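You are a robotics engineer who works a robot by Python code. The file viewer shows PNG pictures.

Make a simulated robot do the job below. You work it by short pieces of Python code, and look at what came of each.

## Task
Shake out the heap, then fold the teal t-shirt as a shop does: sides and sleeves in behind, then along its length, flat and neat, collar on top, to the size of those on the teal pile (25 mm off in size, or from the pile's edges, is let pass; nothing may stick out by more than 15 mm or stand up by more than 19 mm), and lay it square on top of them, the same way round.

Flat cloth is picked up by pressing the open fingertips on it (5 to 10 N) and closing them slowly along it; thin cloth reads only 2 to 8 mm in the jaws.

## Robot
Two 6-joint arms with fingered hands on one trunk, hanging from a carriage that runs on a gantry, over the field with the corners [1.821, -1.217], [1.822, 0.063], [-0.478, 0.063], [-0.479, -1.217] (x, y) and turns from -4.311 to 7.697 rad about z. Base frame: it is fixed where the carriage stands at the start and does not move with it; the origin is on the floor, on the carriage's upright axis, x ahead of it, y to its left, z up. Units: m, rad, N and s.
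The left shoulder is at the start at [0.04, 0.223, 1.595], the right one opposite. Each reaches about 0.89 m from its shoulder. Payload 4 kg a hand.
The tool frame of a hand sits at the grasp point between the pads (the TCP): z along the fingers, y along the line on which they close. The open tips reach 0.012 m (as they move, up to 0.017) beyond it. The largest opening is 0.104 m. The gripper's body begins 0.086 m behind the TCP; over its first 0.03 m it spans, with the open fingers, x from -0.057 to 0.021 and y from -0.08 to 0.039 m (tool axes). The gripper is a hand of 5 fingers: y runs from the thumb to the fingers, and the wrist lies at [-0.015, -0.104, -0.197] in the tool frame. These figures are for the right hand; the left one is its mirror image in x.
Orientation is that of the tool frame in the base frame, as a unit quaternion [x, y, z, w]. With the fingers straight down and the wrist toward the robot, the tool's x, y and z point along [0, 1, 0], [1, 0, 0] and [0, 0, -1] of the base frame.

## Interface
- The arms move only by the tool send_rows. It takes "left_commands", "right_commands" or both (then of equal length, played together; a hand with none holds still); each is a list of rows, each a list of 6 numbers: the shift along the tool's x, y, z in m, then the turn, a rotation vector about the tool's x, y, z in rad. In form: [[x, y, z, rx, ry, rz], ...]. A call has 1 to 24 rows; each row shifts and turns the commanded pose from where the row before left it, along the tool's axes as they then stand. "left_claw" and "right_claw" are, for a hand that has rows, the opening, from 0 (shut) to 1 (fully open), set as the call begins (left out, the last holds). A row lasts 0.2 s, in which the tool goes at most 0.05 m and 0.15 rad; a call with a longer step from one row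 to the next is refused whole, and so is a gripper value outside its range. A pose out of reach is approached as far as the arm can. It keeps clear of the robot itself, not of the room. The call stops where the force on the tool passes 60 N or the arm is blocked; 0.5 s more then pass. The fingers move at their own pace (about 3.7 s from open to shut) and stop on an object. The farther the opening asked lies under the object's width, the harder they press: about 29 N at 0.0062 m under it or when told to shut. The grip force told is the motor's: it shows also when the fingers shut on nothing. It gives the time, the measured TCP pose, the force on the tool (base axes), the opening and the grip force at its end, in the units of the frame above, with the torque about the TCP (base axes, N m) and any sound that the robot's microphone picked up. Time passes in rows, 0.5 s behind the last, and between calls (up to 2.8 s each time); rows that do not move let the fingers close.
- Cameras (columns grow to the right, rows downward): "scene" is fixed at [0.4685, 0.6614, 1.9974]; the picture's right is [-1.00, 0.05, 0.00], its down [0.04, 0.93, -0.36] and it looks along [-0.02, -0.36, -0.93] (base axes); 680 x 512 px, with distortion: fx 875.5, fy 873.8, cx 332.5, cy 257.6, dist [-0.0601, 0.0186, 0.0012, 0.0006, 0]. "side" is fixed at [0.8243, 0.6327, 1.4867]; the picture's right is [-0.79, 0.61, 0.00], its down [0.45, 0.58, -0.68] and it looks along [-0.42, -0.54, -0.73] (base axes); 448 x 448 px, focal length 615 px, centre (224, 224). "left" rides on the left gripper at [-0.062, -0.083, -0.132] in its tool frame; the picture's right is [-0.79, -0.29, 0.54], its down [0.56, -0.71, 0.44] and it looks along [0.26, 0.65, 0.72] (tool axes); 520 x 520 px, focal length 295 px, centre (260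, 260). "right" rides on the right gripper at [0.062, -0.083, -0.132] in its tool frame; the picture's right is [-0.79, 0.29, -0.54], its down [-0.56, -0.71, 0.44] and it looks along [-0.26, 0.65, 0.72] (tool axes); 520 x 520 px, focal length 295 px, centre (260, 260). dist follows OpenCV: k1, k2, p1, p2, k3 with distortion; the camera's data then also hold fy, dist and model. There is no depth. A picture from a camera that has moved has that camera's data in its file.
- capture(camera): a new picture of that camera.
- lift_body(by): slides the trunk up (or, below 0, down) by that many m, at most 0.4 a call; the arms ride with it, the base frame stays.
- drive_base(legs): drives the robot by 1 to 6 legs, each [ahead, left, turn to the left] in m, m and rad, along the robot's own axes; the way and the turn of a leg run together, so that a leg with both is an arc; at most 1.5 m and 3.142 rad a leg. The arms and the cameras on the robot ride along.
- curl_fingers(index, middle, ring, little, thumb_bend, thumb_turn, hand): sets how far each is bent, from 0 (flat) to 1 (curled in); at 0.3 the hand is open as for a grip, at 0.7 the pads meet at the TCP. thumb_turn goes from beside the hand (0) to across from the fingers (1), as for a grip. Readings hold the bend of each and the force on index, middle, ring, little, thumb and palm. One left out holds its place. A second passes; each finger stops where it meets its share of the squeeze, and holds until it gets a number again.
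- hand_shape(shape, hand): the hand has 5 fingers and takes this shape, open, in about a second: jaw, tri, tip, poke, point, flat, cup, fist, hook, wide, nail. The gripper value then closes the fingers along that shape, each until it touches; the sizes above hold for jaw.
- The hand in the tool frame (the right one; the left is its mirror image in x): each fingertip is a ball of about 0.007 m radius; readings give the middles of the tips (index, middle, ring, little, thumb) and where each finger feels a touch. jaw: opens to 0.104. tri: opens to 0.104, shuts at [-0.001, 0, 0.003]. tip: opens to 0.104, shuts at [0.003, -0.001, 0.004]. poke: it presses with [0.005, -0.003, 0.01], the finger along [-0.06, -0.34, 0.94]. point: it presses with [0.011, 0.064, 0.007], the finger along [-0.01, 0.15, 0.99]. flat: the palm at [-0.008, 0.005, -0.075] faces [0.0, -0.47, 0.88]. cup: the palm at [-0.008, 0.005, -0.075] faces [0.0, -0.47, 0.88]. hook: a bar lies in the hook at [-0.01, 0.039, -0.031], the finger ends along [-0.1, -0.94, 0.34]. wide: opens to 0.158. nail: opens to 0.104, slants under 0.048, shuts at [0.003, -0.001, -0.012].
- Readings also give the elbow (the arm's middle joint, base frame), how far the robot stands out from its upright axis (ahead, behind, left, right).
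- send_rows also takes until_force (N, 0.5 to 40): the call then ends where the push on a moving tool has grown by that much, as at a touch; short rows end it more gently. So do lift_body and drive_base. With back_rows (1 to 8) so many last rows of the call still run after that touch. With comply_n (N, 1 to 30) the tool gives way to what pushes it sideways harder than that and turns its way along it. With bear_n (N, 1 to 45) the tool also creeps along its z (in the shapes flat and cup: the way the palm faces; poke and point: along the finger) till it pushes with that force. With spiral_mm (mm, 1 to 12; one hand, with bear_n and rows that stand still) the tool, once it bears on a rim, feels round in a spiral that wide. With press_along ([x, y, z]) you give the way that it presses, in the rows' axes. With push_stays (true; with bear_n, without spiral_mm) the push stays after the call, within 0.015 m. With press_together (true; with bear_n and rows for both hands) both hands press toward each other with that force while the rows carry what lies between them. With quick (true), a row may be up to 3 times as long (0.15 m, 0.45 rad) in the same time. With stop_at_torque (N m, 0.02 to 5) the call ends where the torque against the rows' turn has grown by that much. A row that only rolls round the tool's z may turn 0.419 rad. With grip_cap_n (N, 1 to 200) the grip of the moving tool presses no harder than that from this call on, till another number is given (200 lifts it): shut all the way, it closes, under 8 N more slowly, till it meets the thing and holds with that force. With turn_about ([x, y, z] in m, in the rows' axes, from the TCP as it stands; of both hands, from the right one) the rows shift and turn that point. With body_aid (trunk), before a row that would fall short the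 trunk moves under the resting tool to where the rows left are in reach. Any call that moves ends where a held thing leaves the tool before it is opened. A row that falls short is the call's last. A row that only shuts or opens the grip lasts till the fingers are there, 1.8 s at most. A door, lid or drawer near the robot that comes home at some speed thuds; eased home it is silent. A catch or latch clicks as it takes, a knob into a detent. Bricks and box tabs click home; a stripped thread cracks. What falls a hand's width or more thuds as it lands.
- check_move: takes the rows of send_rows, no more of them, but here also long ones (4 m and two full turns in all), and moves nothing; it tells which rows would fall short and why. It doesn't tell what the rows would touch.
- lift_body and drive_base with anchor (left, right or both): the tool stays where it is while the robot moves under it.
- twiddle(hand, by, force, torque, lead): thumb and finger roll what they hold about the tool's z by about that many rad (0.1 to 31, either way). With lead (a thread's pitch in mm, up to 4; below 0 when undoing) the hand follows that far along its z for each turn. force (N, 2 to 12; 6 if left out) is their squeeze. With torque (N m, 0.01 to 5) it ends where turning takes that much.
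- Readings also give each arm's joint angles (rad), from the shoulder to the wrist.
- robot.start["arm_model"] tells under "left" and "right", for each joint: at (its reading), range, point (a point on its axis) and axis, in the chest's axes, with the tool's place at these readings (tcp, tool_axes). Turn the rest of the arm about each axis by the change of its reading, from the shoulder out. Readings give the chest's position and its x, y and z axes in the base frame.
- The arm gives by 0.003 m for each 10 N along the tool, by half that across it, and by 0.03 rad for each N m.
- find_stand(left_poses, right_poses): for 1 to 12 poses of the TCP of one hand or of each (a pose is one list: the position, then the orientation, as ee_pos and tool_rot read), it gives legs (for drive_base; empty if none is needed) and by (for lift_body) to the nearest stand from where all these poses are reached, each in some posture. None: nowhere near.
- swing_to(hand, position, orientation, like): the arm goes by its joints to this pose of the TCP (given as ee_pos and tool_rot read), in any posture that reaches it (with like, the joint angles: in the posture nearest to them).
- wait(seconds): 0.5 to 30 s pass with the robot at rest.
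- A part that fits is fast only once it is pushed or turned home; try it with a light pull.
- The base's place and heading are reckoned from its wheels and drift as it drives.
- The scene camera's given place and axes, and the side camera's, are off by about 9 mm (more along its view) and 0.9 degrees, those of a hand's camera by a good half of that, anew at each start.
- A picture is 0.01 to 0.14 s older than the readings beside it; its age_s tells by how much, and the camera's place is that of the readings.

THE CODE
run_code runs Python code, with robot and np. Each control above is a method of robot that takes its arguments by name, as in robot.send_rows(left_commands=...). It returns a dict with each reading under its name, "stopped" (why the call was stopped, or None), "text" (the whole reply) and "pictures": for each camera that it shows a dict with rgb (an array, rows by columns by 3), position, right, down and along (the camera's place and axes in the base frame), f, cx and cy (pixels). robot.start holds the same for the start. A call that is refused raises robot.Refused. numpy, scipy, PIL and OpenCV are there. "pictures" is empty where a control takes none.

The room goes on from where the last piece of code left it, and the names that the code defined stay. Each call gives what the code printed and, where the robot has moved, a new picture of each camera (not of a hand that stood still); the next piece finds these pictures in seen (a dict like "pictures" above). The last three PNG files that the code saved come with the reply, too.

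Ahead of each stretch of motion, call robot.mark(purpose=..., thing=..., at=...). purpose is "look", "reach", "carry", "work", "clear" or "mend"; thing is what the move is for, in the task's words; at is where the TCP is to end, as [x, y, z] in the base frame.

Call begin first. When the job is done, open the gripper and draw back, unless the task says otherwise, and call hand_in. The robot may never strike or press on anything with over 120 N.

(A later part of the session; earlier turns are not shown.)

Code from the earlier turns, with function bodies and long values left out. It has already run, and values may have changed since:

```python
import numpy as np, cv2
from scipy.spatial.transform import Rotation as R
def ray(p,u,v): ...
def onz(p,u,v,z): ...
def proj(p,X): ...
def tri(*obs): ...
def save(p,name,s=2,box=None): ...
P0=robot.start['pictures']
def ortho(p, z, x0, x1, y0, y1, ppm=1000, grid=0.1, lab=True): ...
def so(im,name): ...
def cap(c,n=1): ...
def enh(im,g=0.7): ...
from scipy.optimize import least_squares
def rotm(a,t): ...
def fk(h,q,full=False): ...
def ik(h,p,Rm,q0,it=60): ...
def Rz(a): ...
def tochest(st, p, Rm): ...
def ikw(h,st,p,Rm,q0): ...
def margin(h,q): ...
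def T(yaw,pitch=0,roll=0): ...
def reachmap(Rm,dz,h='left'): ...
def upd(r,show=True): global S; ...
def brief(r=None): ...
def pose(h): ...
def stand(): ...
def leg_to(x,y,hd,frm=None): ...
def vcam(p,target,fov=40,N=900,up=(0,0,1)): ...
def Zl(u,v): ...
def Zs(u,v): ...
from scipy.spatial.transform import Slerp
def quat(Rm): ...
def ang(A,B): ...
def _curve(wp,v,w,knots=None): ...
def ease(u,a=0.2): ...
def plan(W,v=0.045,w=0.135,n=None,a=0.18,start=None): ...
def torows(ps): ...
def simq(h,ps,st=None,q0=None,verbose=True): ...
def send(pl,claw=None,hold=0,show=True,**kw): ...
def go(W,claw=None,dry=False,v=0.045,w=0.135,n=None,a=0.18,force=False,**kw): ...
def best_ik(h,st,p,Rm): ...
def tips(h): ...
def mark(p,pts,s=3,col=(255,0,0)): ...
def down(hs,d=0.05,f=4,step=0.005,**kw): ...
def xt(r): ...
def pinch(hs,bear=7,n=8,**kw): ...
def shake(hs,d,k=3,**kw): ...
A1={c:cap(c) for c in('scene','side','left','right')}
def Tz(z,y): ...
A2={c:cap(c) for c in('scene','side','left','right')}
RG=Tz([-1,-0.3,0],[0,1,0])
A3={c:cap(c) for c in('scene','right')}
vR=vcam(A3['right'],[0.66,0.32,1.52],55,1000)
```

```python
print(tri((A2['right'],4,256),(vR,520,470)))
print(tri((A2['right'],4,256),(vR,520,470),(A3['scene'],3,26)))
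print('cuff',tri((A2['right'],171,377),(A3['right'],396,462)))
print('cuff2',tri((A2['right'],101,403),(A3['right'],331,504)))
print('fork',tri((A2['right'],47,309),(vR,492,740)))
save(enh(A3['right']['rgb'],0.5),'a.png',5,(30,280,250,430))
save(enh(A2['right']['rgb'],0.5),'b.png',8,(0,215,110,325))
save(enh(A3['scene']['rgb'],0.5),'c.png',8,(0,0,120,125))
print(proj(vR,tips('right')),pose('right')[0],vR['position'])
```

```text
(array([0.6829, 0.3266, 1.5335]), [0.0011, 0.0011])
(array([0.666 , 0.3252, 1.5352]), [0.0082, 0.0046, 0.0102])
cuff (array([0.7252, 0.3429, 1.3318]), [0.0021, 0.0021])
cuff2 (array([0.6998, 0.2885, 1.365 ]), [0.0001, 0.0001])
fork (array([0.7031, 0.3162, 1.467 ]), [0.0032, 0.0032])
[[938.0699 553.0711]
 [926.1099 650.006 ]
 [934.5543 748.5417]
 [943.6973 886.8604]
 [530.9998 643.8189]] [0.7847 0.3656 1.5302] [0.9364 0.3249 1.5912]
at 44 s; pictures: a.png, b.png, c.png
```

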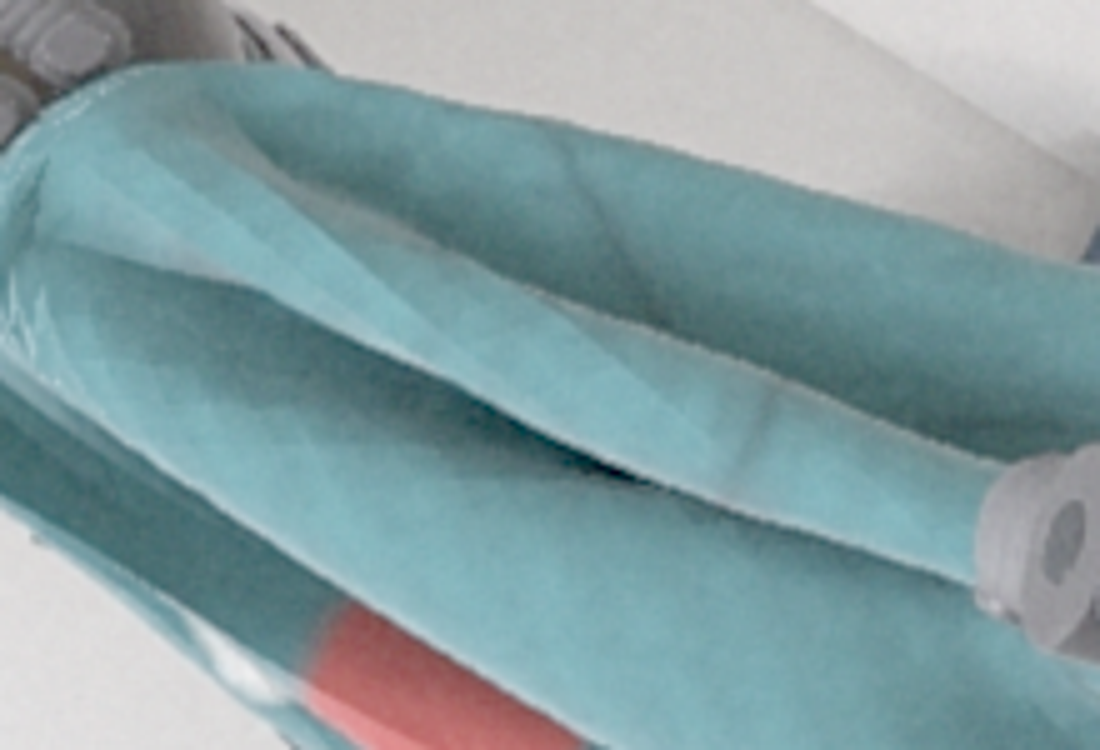

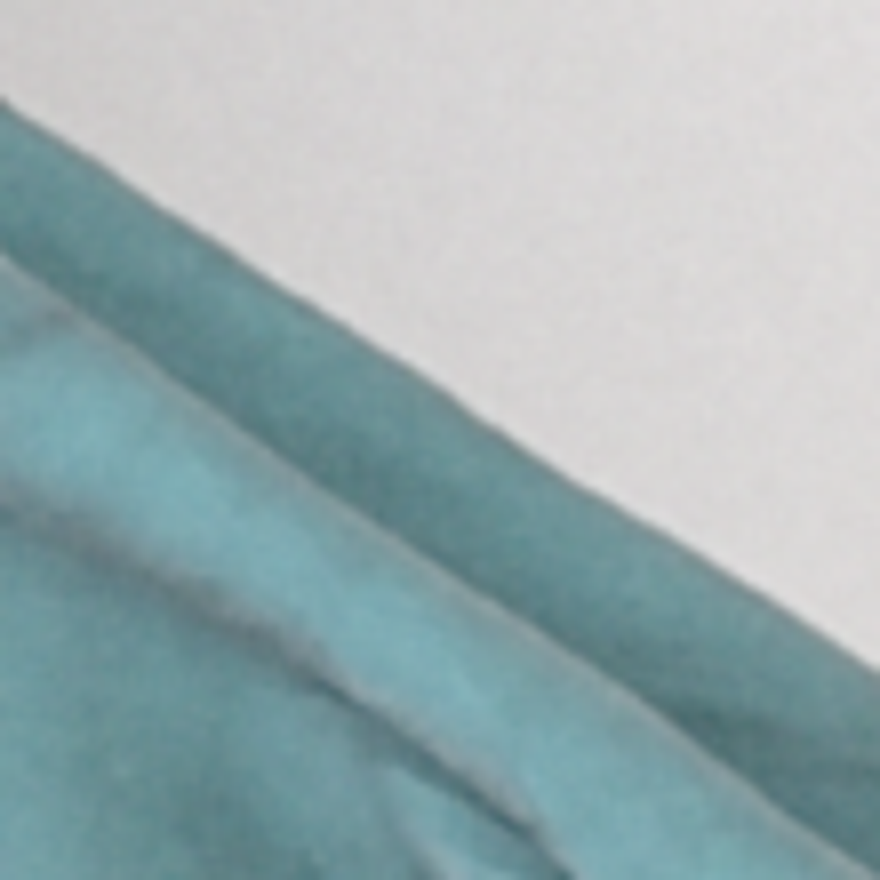

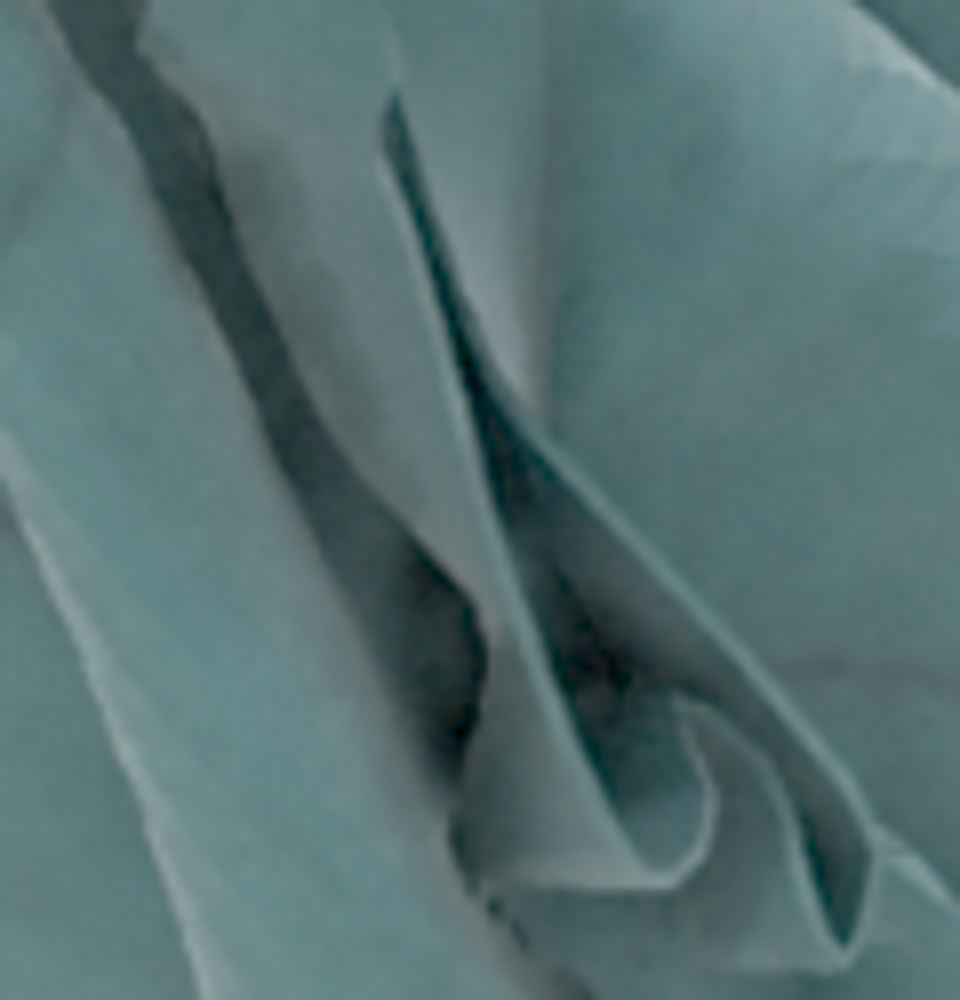

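```python
RG=Tz([-1,-0.55,0],[0,1,0])
robot.mark(purpose='reach',thing='shoulder of the teal t-shirt',at=[0.655,0.342,1.547])
go({'right':[([0.705,0.352,1.543],RG),([0.655,0.342,1.547],RG)]},claw={'right':0.66},v=0.022)
A4={c:cap(c) for c in('scene','right')}
vR=vcam(A4['right'],[0.655,0.342,1.54],60,1000);so(enh(vR['rgb'],0.55),'a.png')
```

```text
right rows 7 err 0.0002 margin 0.24 maxdq 0.06 q_end [ 0.95 -0.16  0.    1.66  1.3  -1.51  1.04]
  >> ["right joints allow a turn about the tool's z of: [0.873, -1.745]"]
t 46.1 stopped None base [0.6956, -0.2212, 1.565] chest z 1.4853
  left [0.6406, 0.3004, 1.6603] F [0.3, -0.1, -1.4] w 0.0 ff 29.1 q [1.204, 0.187, 0.0, 1.639, 1.833, -1.414, -0.304]
  right [0.6557, 0.3419, 1.547] F [1.1, -1.1, -2.9] w 0.0688 ff 0.1 q [0.951, -0.155, 0.0, 1.658, 1.297, -1.515, 1.04]
at 47 s; pictures: scene, right, side, a.png
```

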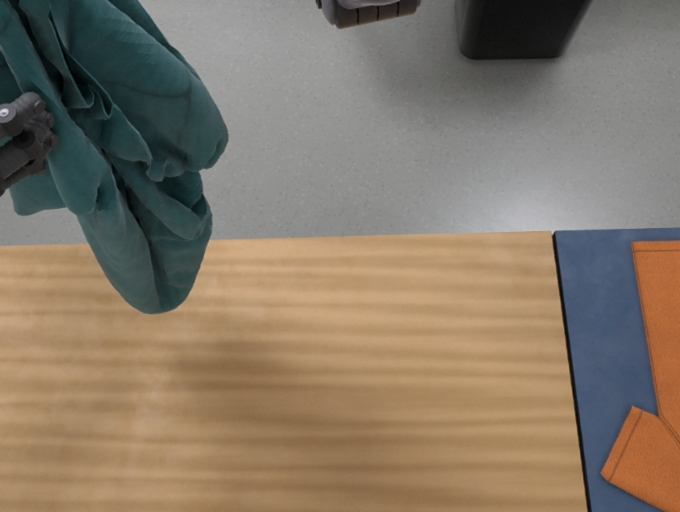

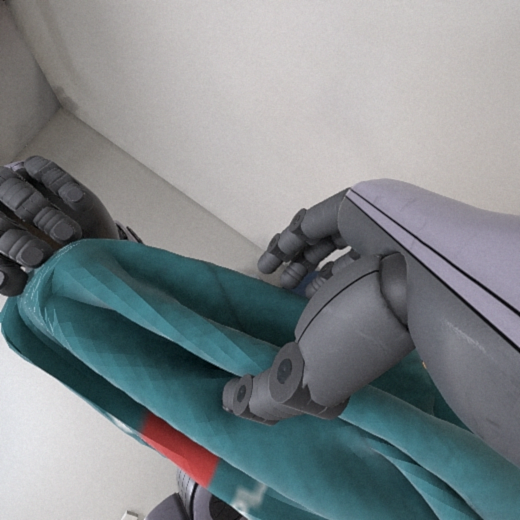

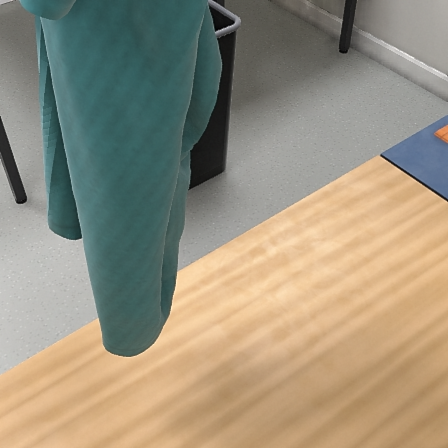

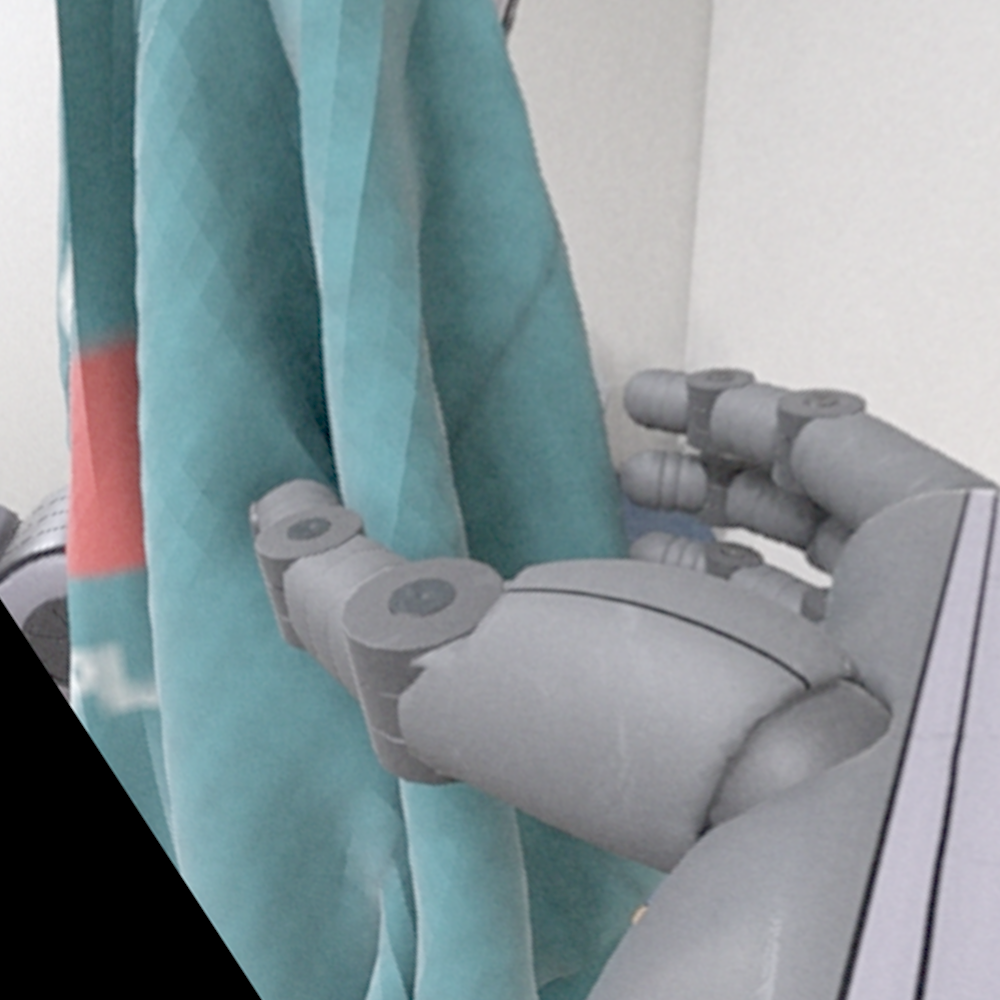

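```python
v3=vcam(A3['right'],[0.66,0.32,1.52],55,1000)
p,Rm=pose('right')
for a,b in [((618,282),(553,258)),((575,350),(480,385)),((556,385),(452,440))]:
    X,e=tri((v3,*a),(vR,*b));print(X,e,'tool',Rm.T@(X-p))
print('ridge',Rm.T@(np.array([0.683,0.327,1.5335])-p))
print(tips('right'))
```

```text
[0.6215 0.3561 1.582 ] [0.0009, 0.0009] tool [0.035  0.0289 0.0232]
[0.6595 0.3398 1.5645] [0.0017, 0.0017] tool [ 0.0175 -0.0037 -0.0023]
[0.6622 0.3344 1.5549] [0.0017, 0.0017] tool [ 0.0079 -0.0097 -0.0021]
ridge [-0.0135 -0.0262 -0.0167]
[[0.6322 0.3759 1.5562]
 [0.6317 0.3762 1.5368]
 [0.6351 0.3792 1.5168]
 [0.6463 0.3842 1.4948]
 [0.6724 0.3039 1.5461]]
at 47 s; pictures: none, as the robot has not moved
```

```python
r=upd(robot.send_rows(right_commands=[[0,0,0.003,0,0,0],[0,0,0.003,0,0,0],[0,0,0.002,0,0,0]]+[[0.]*6]*9,right_claw=0.0));xt(r)
A5={c:cap(c) for c in('scene','right')}
vR=vcam(A5['right'],[0.655,0.342,1.54],60,1000);so(enh(vR['rgb'],0.55),'a.png')
```

```text
t 49.8 stopped None base [0.6956, -0.2212, 1.565] chest z 1.4853
  left [0.6406, 0.3004, 1.6603] F [0.3, 0.0, -1.4] w 0.0 ff 28.6 q [1.203, 0.187, 0.0, 1.641, 1.833, -1.414, -0.304]
  right [0.6489, 0.3386, 1.5468] F [0.9, -1.0, -2.7] w 0.0 ff 29.4 q [0.944, -0.176, 0.0, 1.672, 1.276, -1.518, 1.045]
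at 51 s; pictures: scene, right, side, a.png
```

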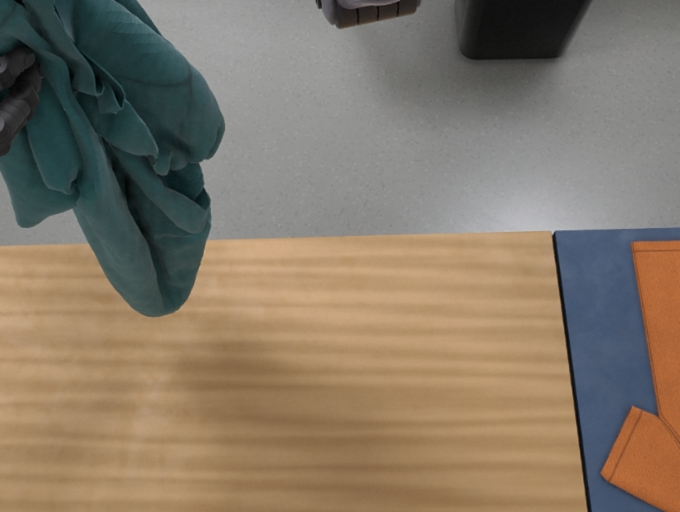

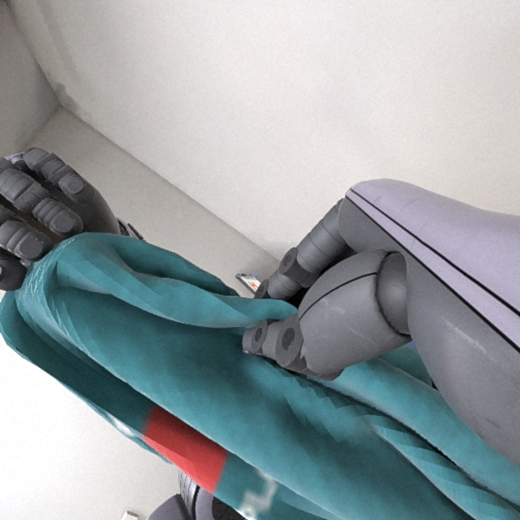

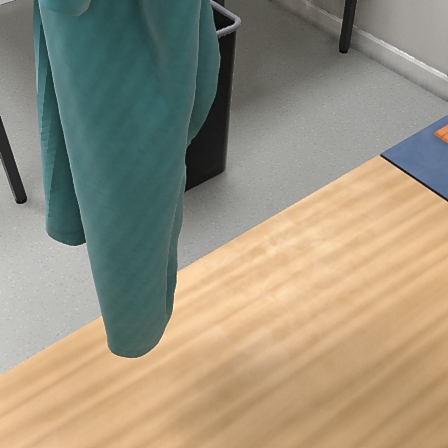

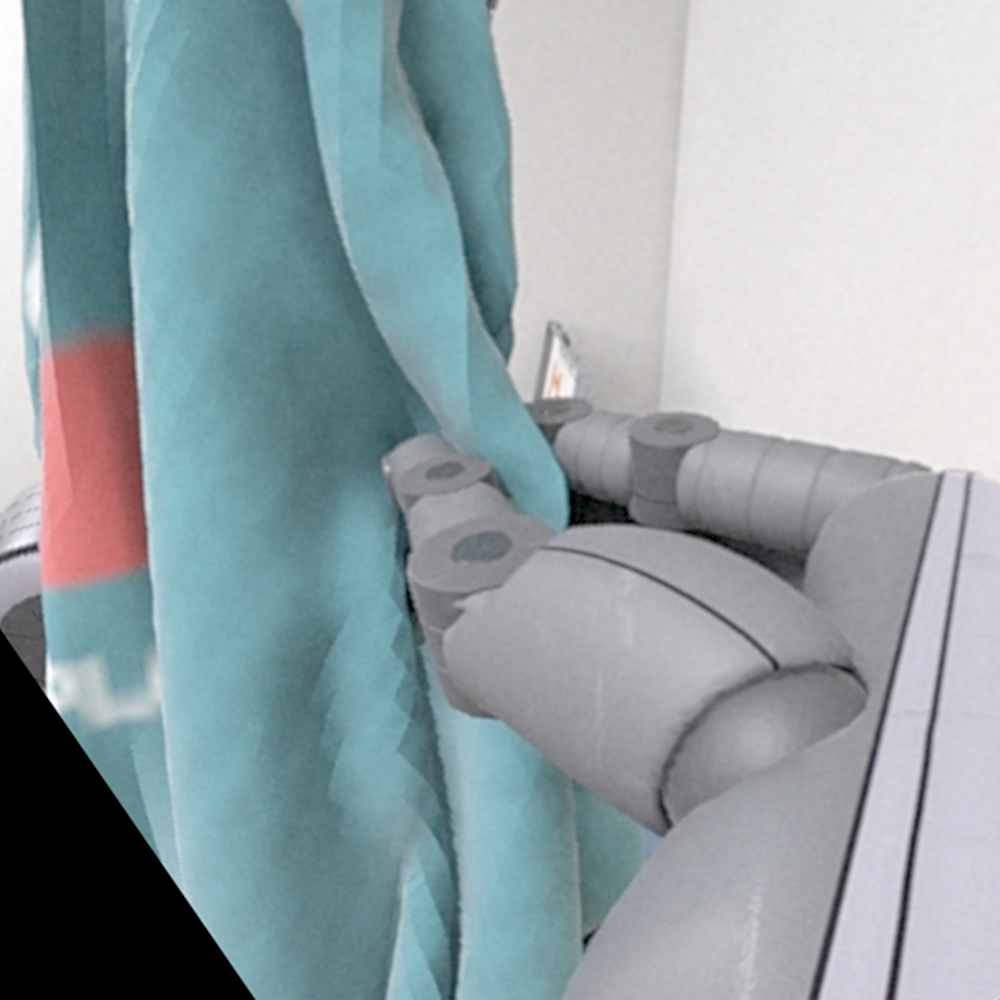

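```python
RH=Tz([-0.85,0.1,-0.3],[0,0.8,0.5])
LH=Tz([1,-0.1,-0.15],[0,1,0.15])
for p,Rm in [([0.68,0.34,1.70],RH),([0.66,0.36,1.70],RH),([0.68,0.34,1.70],Tz([-1,-0.1,0],[0,0.8,0.5]))]:
    print(p,[q.round(2) for q in best_ik('right',stand(),p,Rm)])
for p,Rm in [([0.45,0.33,1.38],LH),([0.62,0.33,1.33],LH),([0.62,0.33,1.33],Tz([1,-0.4,0],[0,1,0]))]:
    print(p,[q.round(2) for q in best_ik('left',stand(),p,Rm)])
pL,RL=pose('left');pR,RR=pose('right')
RH=Tz([-1,-0.05,-0.15],[0,0.85,0.4])
pl1=go({'left':[([0.60,0.30,1.60],RL)],'right':[([0.695,0.34,1.63],Slerp([0,1],R.from_matrix([RR,RH]))(0.5).as_matrix())]},dry=True,v=0.03)
```

```text
[0.68, 0.34, 1.7] [array([ 1.22, -0.3 ,  0.  ,  1.86,  0.65, -1.55,  0.82])]
[0.66, 0.36, 1.7] [array([ 1.24, -0.33,  0.  ,  1.76,  0.61, -1.49,  0.77])]
[0.68, 0.34, 1.7] [array([ 1.07, -0.22,  0.  ,  1.85,  0.99, -1.21,  0.86])]
[0.45, 0.33, 1.38] [array([ 0.42,  0.79,  0.  ,  1.8 ,  1.95, -0.99,  0.54])]
[0.62, 0.33, 1.33] [array([ 0.36,  0.16,  0.  ,  1.98,  1.28, -1.16,  0.69])]
[0.62, 0.33, 1.33] [array([ 0.49,  0.22,  0.  ,  1.72,  1.62, -1.32,  0.66])]
left rows 4 err 0.0000 margin 0.59 maxdq 0.05 q_end [ 1.06  0.32  0.    1.68  1.98 -1.4  -0.41]
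right rows 4 err 0.0000 margin 0.22 maxdq 0.04 q_end [ 1.06 -0.1   0.    1.8   1.16 -1.46  1.07]
at 51 s; pictures: none, as the robot has not moved
```

```python
robot.mark(purpose='work',thing='hang the t-shirt from its shoulder',at=[0.68,0.34,1.70])
send(pl1)
robot.mark(purpose='reach',thing='other shoulder of the teal t-shirt',at=[0.44,0.33,1.42])
LH=Tz([1,-0.15,-0.1],[0,1,0.15])
go({'left':[([0.575,0.30,1.60],T(-2,55)),([0.48,0.31,1.56],T(5,50)),([0.43,0.33,1.42],LH)],'right':[([0.69,0.34,1.66],RH),([0.68,0.34,1.69],RH),([0.675,0.34,1.70],RH)]},claw={'left':0.7},v=0.03,w=0.11,a=0.3)
r=upd(robot.wait(seconds=1.5),False)
A6={c:cap(c) for c in('scene','left','right','side')}
vL=vcam(A6['left'],[0.67,0.34,1.38],75,1000);so(enh(vL['rgb'],0.55),'a.png')
```

```text
>> ["left joints allow a turn about the tool's z of: [0.873, -1.571]", "right joints allow a turn about the tool's z of: [0.873, -1.92]"]
t 51.8 stopped None base [0.6956, -0.2212, 1.565] chest z 1.4853
  left [0.6002, 0.2994, 1.6007] F [3.4, 0.2, 1.8] w 0.0 ff 28.8 q [1.059, 0.321, 0.0, 1.686, 1.983, -1.398, -0.414]
  right [0.694, 0.3397, 1.6298] F [-1.4, -1.0, -5.3] w 0.0 ff 28.9 q [1.058, -0.103, 0.0, 1.803, 1.148, -1.464, 1.07]
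left rows 32 err 0.0002 margin 0.44 maxdq 0.07 q_end [ 0.51  0.83  0.    1.72  2.08 -1.06  0.54]
right rows 32 err 0.0002 margin 0.15 maxdq 0.06 q_end [ 1.17 -0.25  0.    1.84  0.83 -1.42  0.97]
  >> ["left joints allow a turn about the tool's z of: [0.873, -1.571]", "right joints allow a turn about the tool's z of: [0.873, -2.094]"]
  >> ["left joints allow a turn about the tool's z of: [1.571, -1.222]", "right joints allow a turn about the tool's z of: [1.047, -2.094]"]
t 59.3 stopped None base [0.6956, -0.2212, 1.565] chest z 1.4853
  left [0.4285, 0.3296, 1.4204] F [1.0, -0.1, 0.1] w 0.0717 ff 0.0 q [0.51, 0.834, 0.0, 1.721, 2.082, -1.065, 0.539]
  right [0.6761, 0.3397, 1.7] F [1.2, -0.9, -4.1] w 0.0 ff 28.5 q [1.164, -0.246, 0.0, 1.84, 0.831, -1.424, 0.977]
at 61 s; pictures: scene, right, left, side, a.png
```

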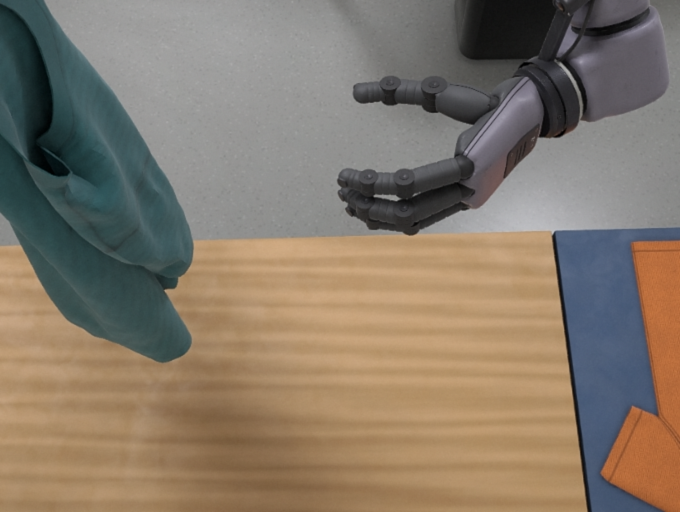

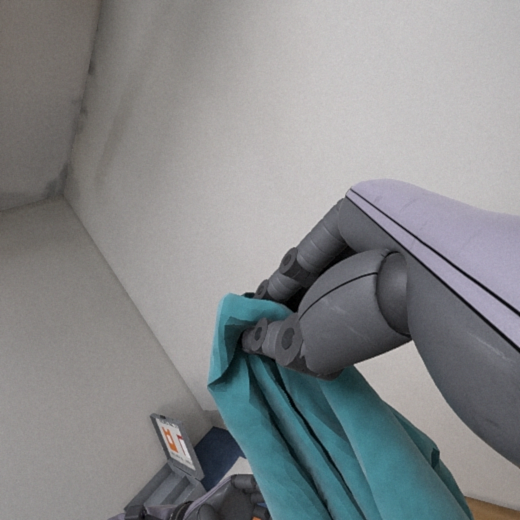

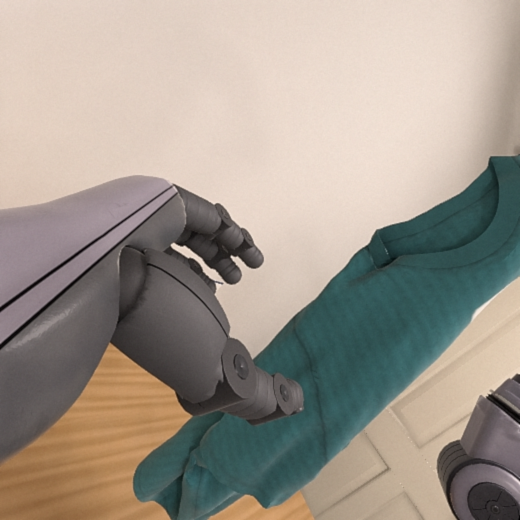

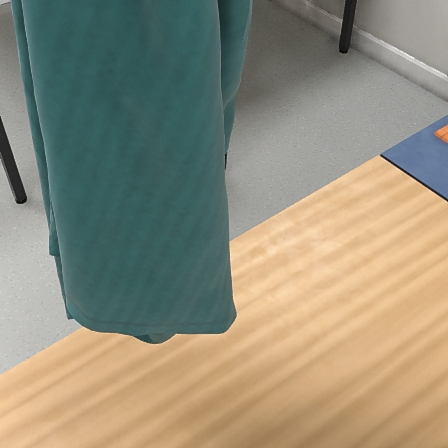

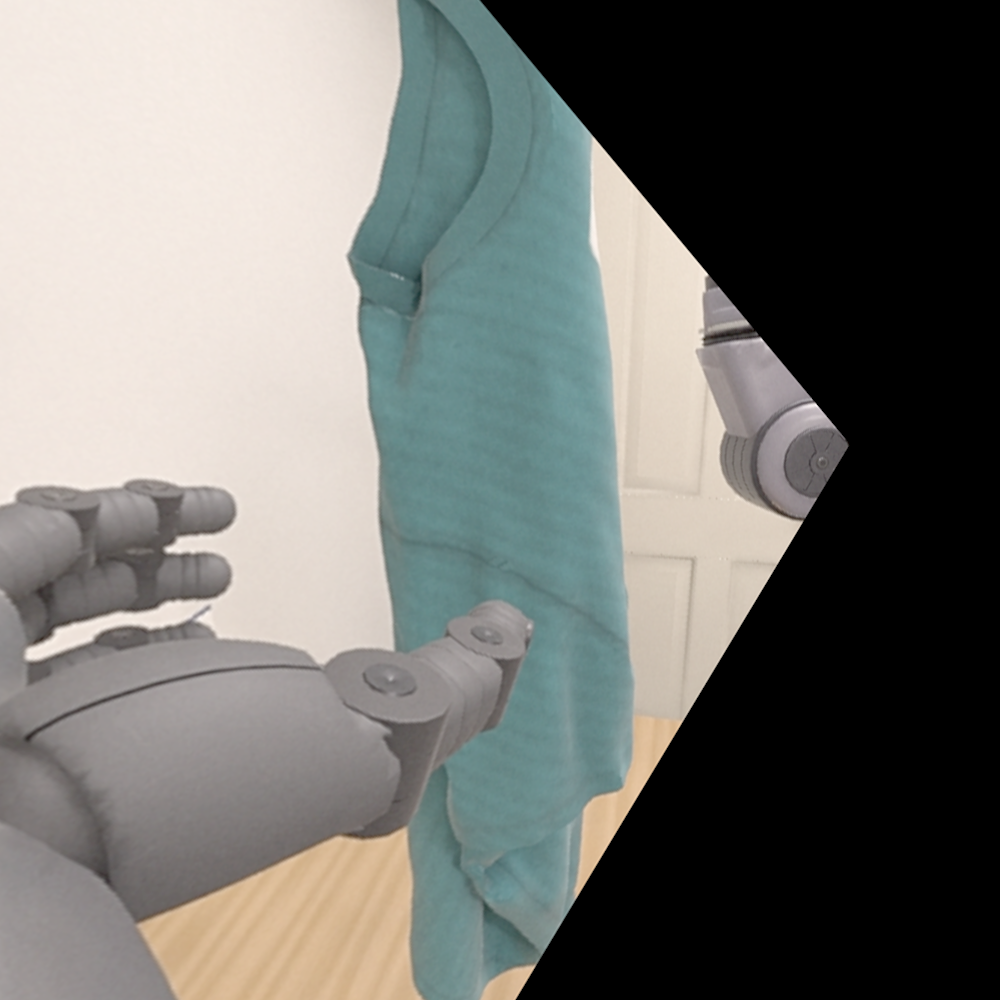

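```python
A6={c:cap(c) for c in('left','scene','side')}
vL=vcam(A6['left'],[0.66,0.35,1.38],50,1000);so(enh(vL['rgb'],0.5),'a.png')
save(enh(A6['scene']['rgb'],0.5),'b.png',3.0,(0,0,250,380))
```

```text
at 61 s; pictures: a.png, b.png
```

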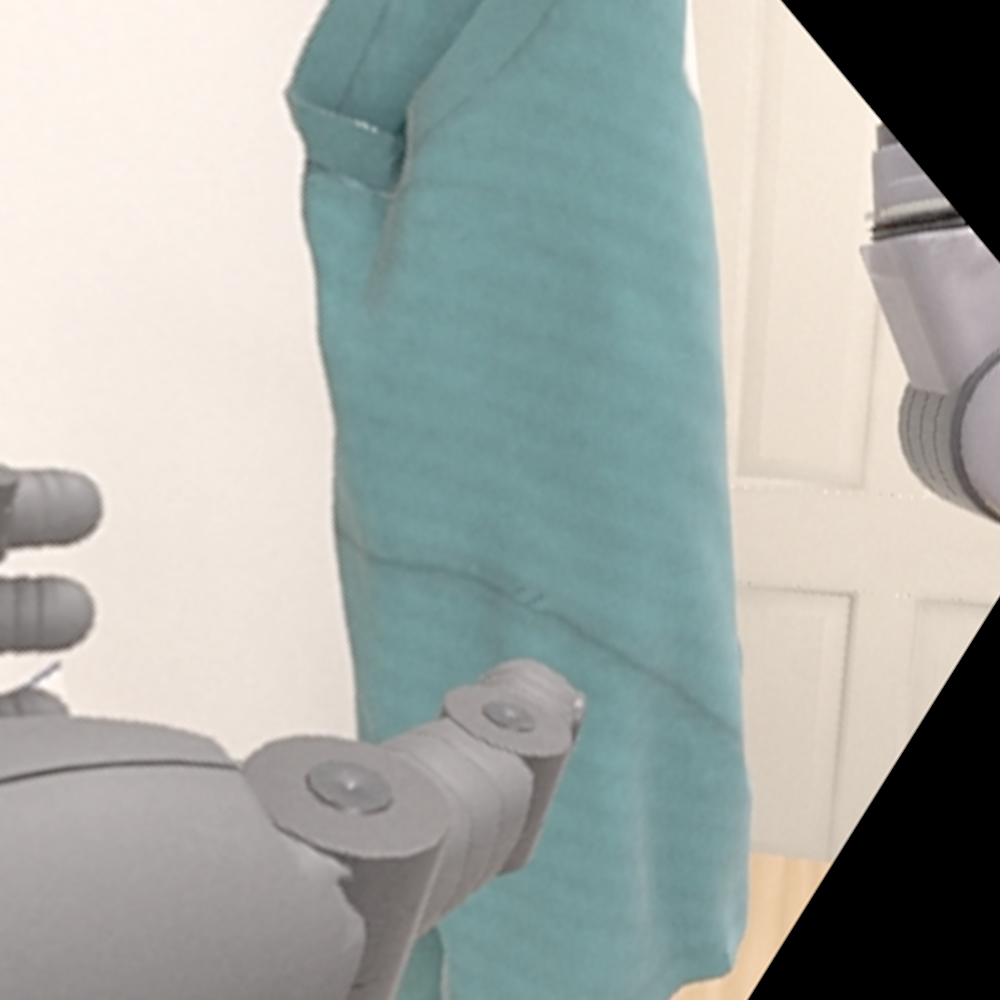

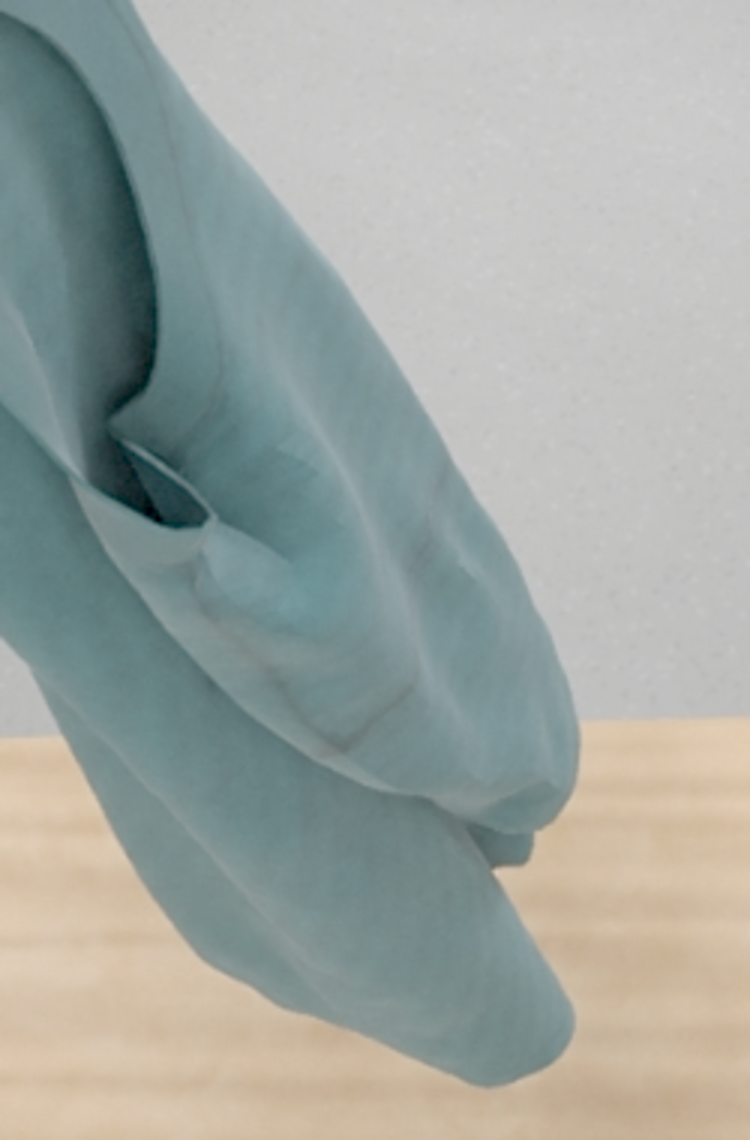

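```python
a=mark(A6['scene'],tips('left'),5)[60*5:250*5,320*5:500*5];so(enh(a,0.5),'a.png');print(proj(A6['scene'],tips('left')))
print(tri((vL,335,530),(A6['scene'],113.3,250)));print(tri((vL,287,95),(A6['scene'],71,173)));print(tri((vL,525,600),(A6['scene'],142,180)))
so(enh(mark(A6['left'],tips('left'),4)[200*4:450*4,180*4:380*4],0.6),'b.png')
```

```text
[[352.6863 161.8449]
 [355.4893 178.6244]
 [361.1207 191.2182]
 [380.104  205.6984]
 [366.7988  77.4942]]
(array([0.6271, 0.4038, 1.3731]), [0.0021, 0.0021])
(array([0.6191, 0.4102, 1.5171]), [0.0019, 0.0019])
(array([0.6114, 0.3338, 1.3573]), [0.0047, 0.0047])
at 61 s; pictures: a.png, b.png
```

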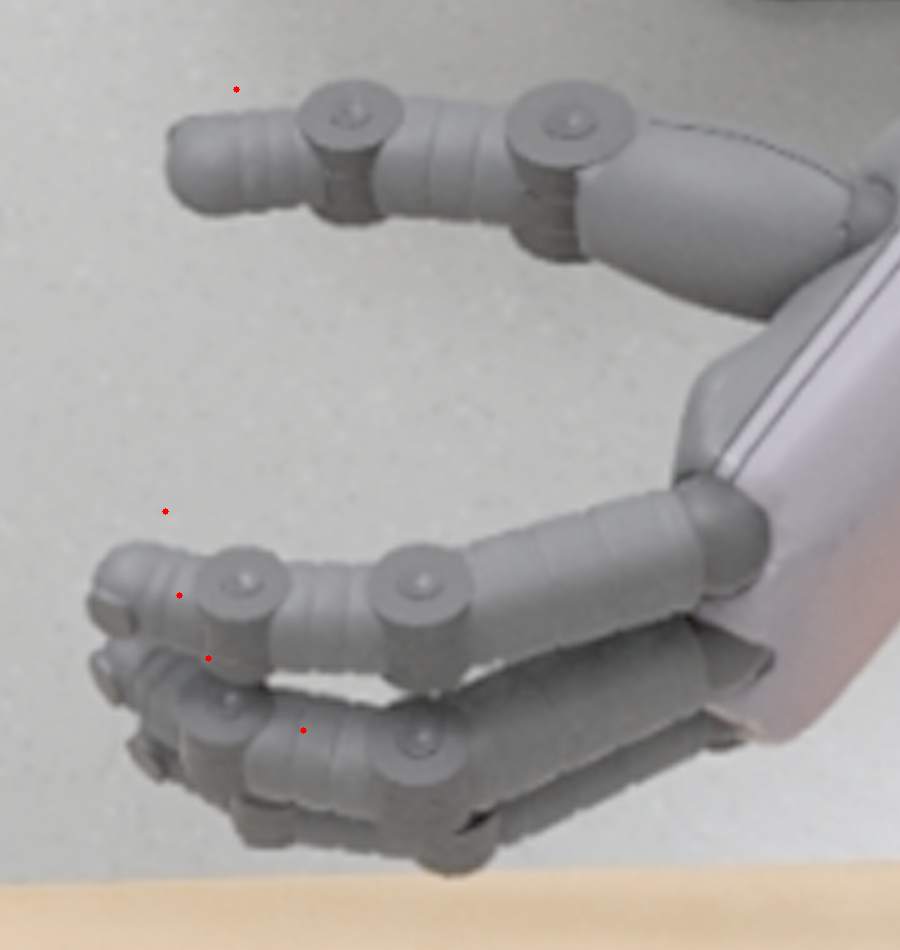

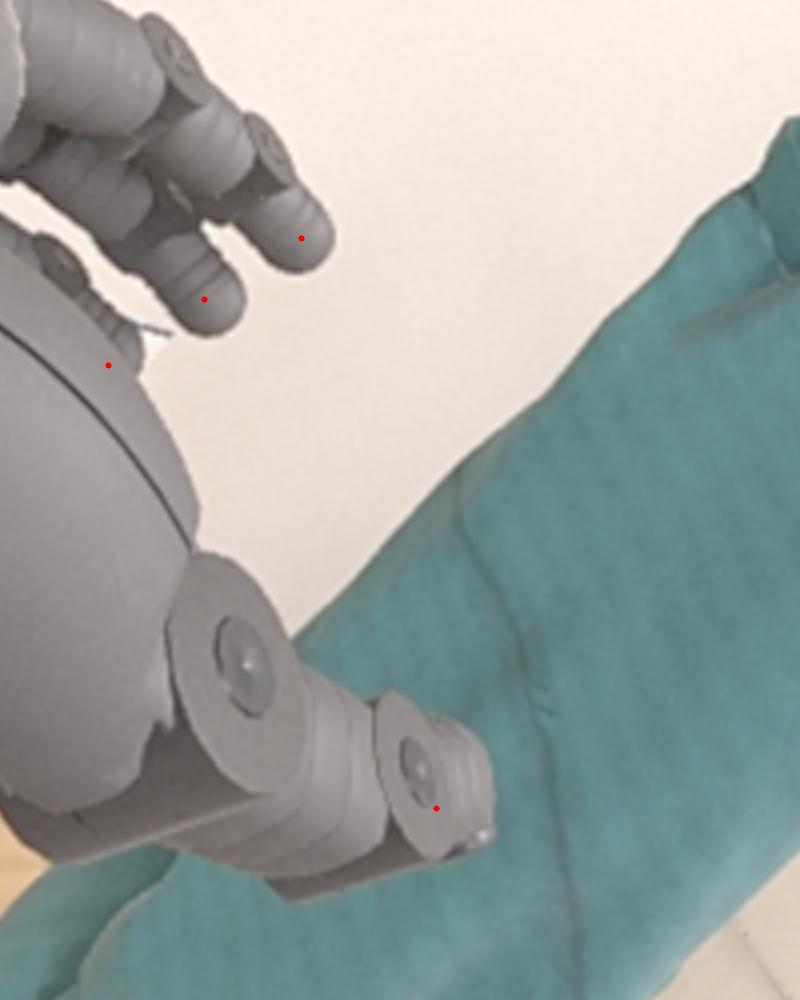

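```python
def fitcam(p0,pts,uvs,sp=0.008,sr=0.015,px=1.0):
    def mk(x):
        Rm=R.from_rotvec(x[3:]).as_matrix();q=dict(p0);q['position']=np.array(p0['position'])+x[:3]
        for k in('right','down','along'):q[k]=Rm@np.array(p0[k])
        return q
    f=lambda x:np.r_[((proj(mk(x),pts)-np.array(uvs))/px).ravel(),x[:3]/sp,x[3:]/sr]
    s=least_squares(f,np.zeros(6));print(s.x,(proj(mk(s.x),pts)-np.array(uvs)).round(1));q=mk(s.x);return {k:q[k] for k in('position','right','down','along')}
tl=tips('left')
p_=np.array([0.4523,0.2284,0.9151]);t_=p_+np.array([[-0.009,0.0401,0.0037],[0.0094,0.0404,0.0033],[0.0293,0.0408,-0.0002],[0.0525,0.0412,-0.0125],[-0.0002,-0.0407,0.0027]])@T(68).T
SCP=[tl[0],tl[4],t_[3],[0.4339,0.2622,0.8158]];SCU=[(346.5,176.5),(362.1,92.7),(352,294),(339.4,299.6)]
CS=fitcam(P0['scene'],SCP,SCU,px=1.5)
def fix(p,C): q=dict(p);q.update(C);return q
s6=fix(A6['scene'],CS)
print(tri((vL,335,530),(s6,113.3,250)));print(tri((vL,287,95),(s6,71,173)));print(tri((vL,525,600),(s6,142,180)))
print(onz(s6,553,232,0.797),onz(s6,0,245,0.797))
pR,RR=pose('right')
for a in (30,45,60):
    for p in ([0.68,0.34,1.70],[0.72,0.34,1.70],[0.74,0.30,1.70]):
        print(a,p,[q.round(2) for q in best_ik('right',stand(),p,Rz(np.radians(a))@RR)])
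for a in (-20,-35,-50):
    print(a,[q.round(2) for q in best_ik('left',stand(),[0.64,0.35,1.385],Rz(np.radians(a))@Tz([1,0,0],[0,1,0]))])
```

```text
[-0.0028 -0.0078  0.0085  0.0007  0.0054  0.0051] [[ 0.4  0.3]
 [-0.4 -0.8]
 [ 0.3 -1.8]
 [-0.3  2.3]]
(array([0.6214, 0.3985, 1.3767]), [0.001, 0.001])
(array([0.615 , 0.4046, 1.5185]), [0.0021, 0.0021])
(array([0.6058, 0.3293, 1.3617]), [0.0011, 0.0011])
[0.1068 0.1579 0.797 ] [0.9375 0.1469 0.797 ]
30 [0.68, 0.34, 1.7] [array([ 1.34, -0.05,  0.  ,  1.34,  1.58, -1.44,  0.67])]
30 [0.72, 0.34, 1.7] [array([ 1.34,  0.04,  0.  ,  1.34,  1.66, -1.46,  0.68])]
30 [0.74, 0.3, 1.7] [array([ 1.26,  0.1 ,  0.  ,  1.56,  1.71, -1.45,  0.81])]
45 [0.68, 0.34, 1.7] [array([ 1.53, -0.05,  0.  ,  0.89,  1.81, -1.61,  0.43])]
45 [0.72, 0.34, 1.7] [array([ 1.52,  0.02,  0.  ,  0.9 ,  1.87, -1.65,  0.45])]
45 [0.74, 0.3, 1.7] [array([ 1.38,  0.07,  0.  ,  1.23,  1.93, -1.61,  0.63])]
60 [0.68, 0.34, 1.7] []
60 [0.72, 0.34, 1.7] []
60 [0.74, 0.3, 1.7] [array([ 1.58,  0.02,  0.  ,  0.75,  2.06, -1.85,  0.44])]
-20 [array([ 0.6 ,  0.15,  0.  ,  1.75,  1.5 , -1.33,  0.8 ])]
-35 [array([ 0.76,  0.14,  0.  ,  1.45,  1.69, -1.56,  0.64])]
-50 [array([ 0.97,  0.1 ,  0.  ,  1.06,  1.76, -1.82,  0.48])]
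at 61 s; pictures: none, as the robot has not moved
```

```python
LG=Rz(np.radians(-37))@Tz([1,0,0],[0,1,0])
robot.mark(purpose='reach',thing='other shoulder of the teal t-shirt',at=[0.535,0.412,1.39])
go({'left':[([0.535,0.412,1.39],LG)],'right':[([0.70,0.34,1.70],Rz(np.radians(40))@RR)]},claw={'left':0.6},v=0.02,w=0.06,a=0.35)
r=upd(robot.wait(seconds=1.5),False)
A7={c:cap(c) for c in('left','scene')}
vL=vcam(A7['left'],[0.62,0.35,1.39],60,1000);so(enh(vL['rgb'],0.5),'a.png')
save(enh(A7['scene']['rgb'],0.5),'b.png',3.0,(0,0,330,380))
```

```text
left rows 17 err 0.0002 margin 0.23 maxdq 0.10 q_end [ 1.15  0.28  0.    0.69  1.75 -1.78  0.29]
right rows 17 err 0.0002 margin 0.16 maxdq 0.10 q_end [ 1.45 -0.01  0.    1.07  1.78 -1.56  0.53]
  >> ["left joints allow a turn about the tool's z of: [0.175, -0.873]", "right joints allow a turn about the tool's z of: [1.047, -0.698]"]
t 64.6 stopped None base [0.6956, -0.2212, 1.565] chest z 1.4853
  left [0.5354, 0.412, 1.3893] F [0.0, -0.3, -0.2] w 0.0618 ff 0.1 q [1.147, 0.278, 0.0, 0.693, 1.752, -1.775, 0.293]
  right [0.6993, 0.3402, 1.6997] F [0.8, -0.8, -4.0] w 0.0 ff 29.2 q [1.449, -0.007, 0.0, 1.07, 1.784, -1.555, 0.525]
at 66 s; pictures: scene, right, left, side, a.png, b.png
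```

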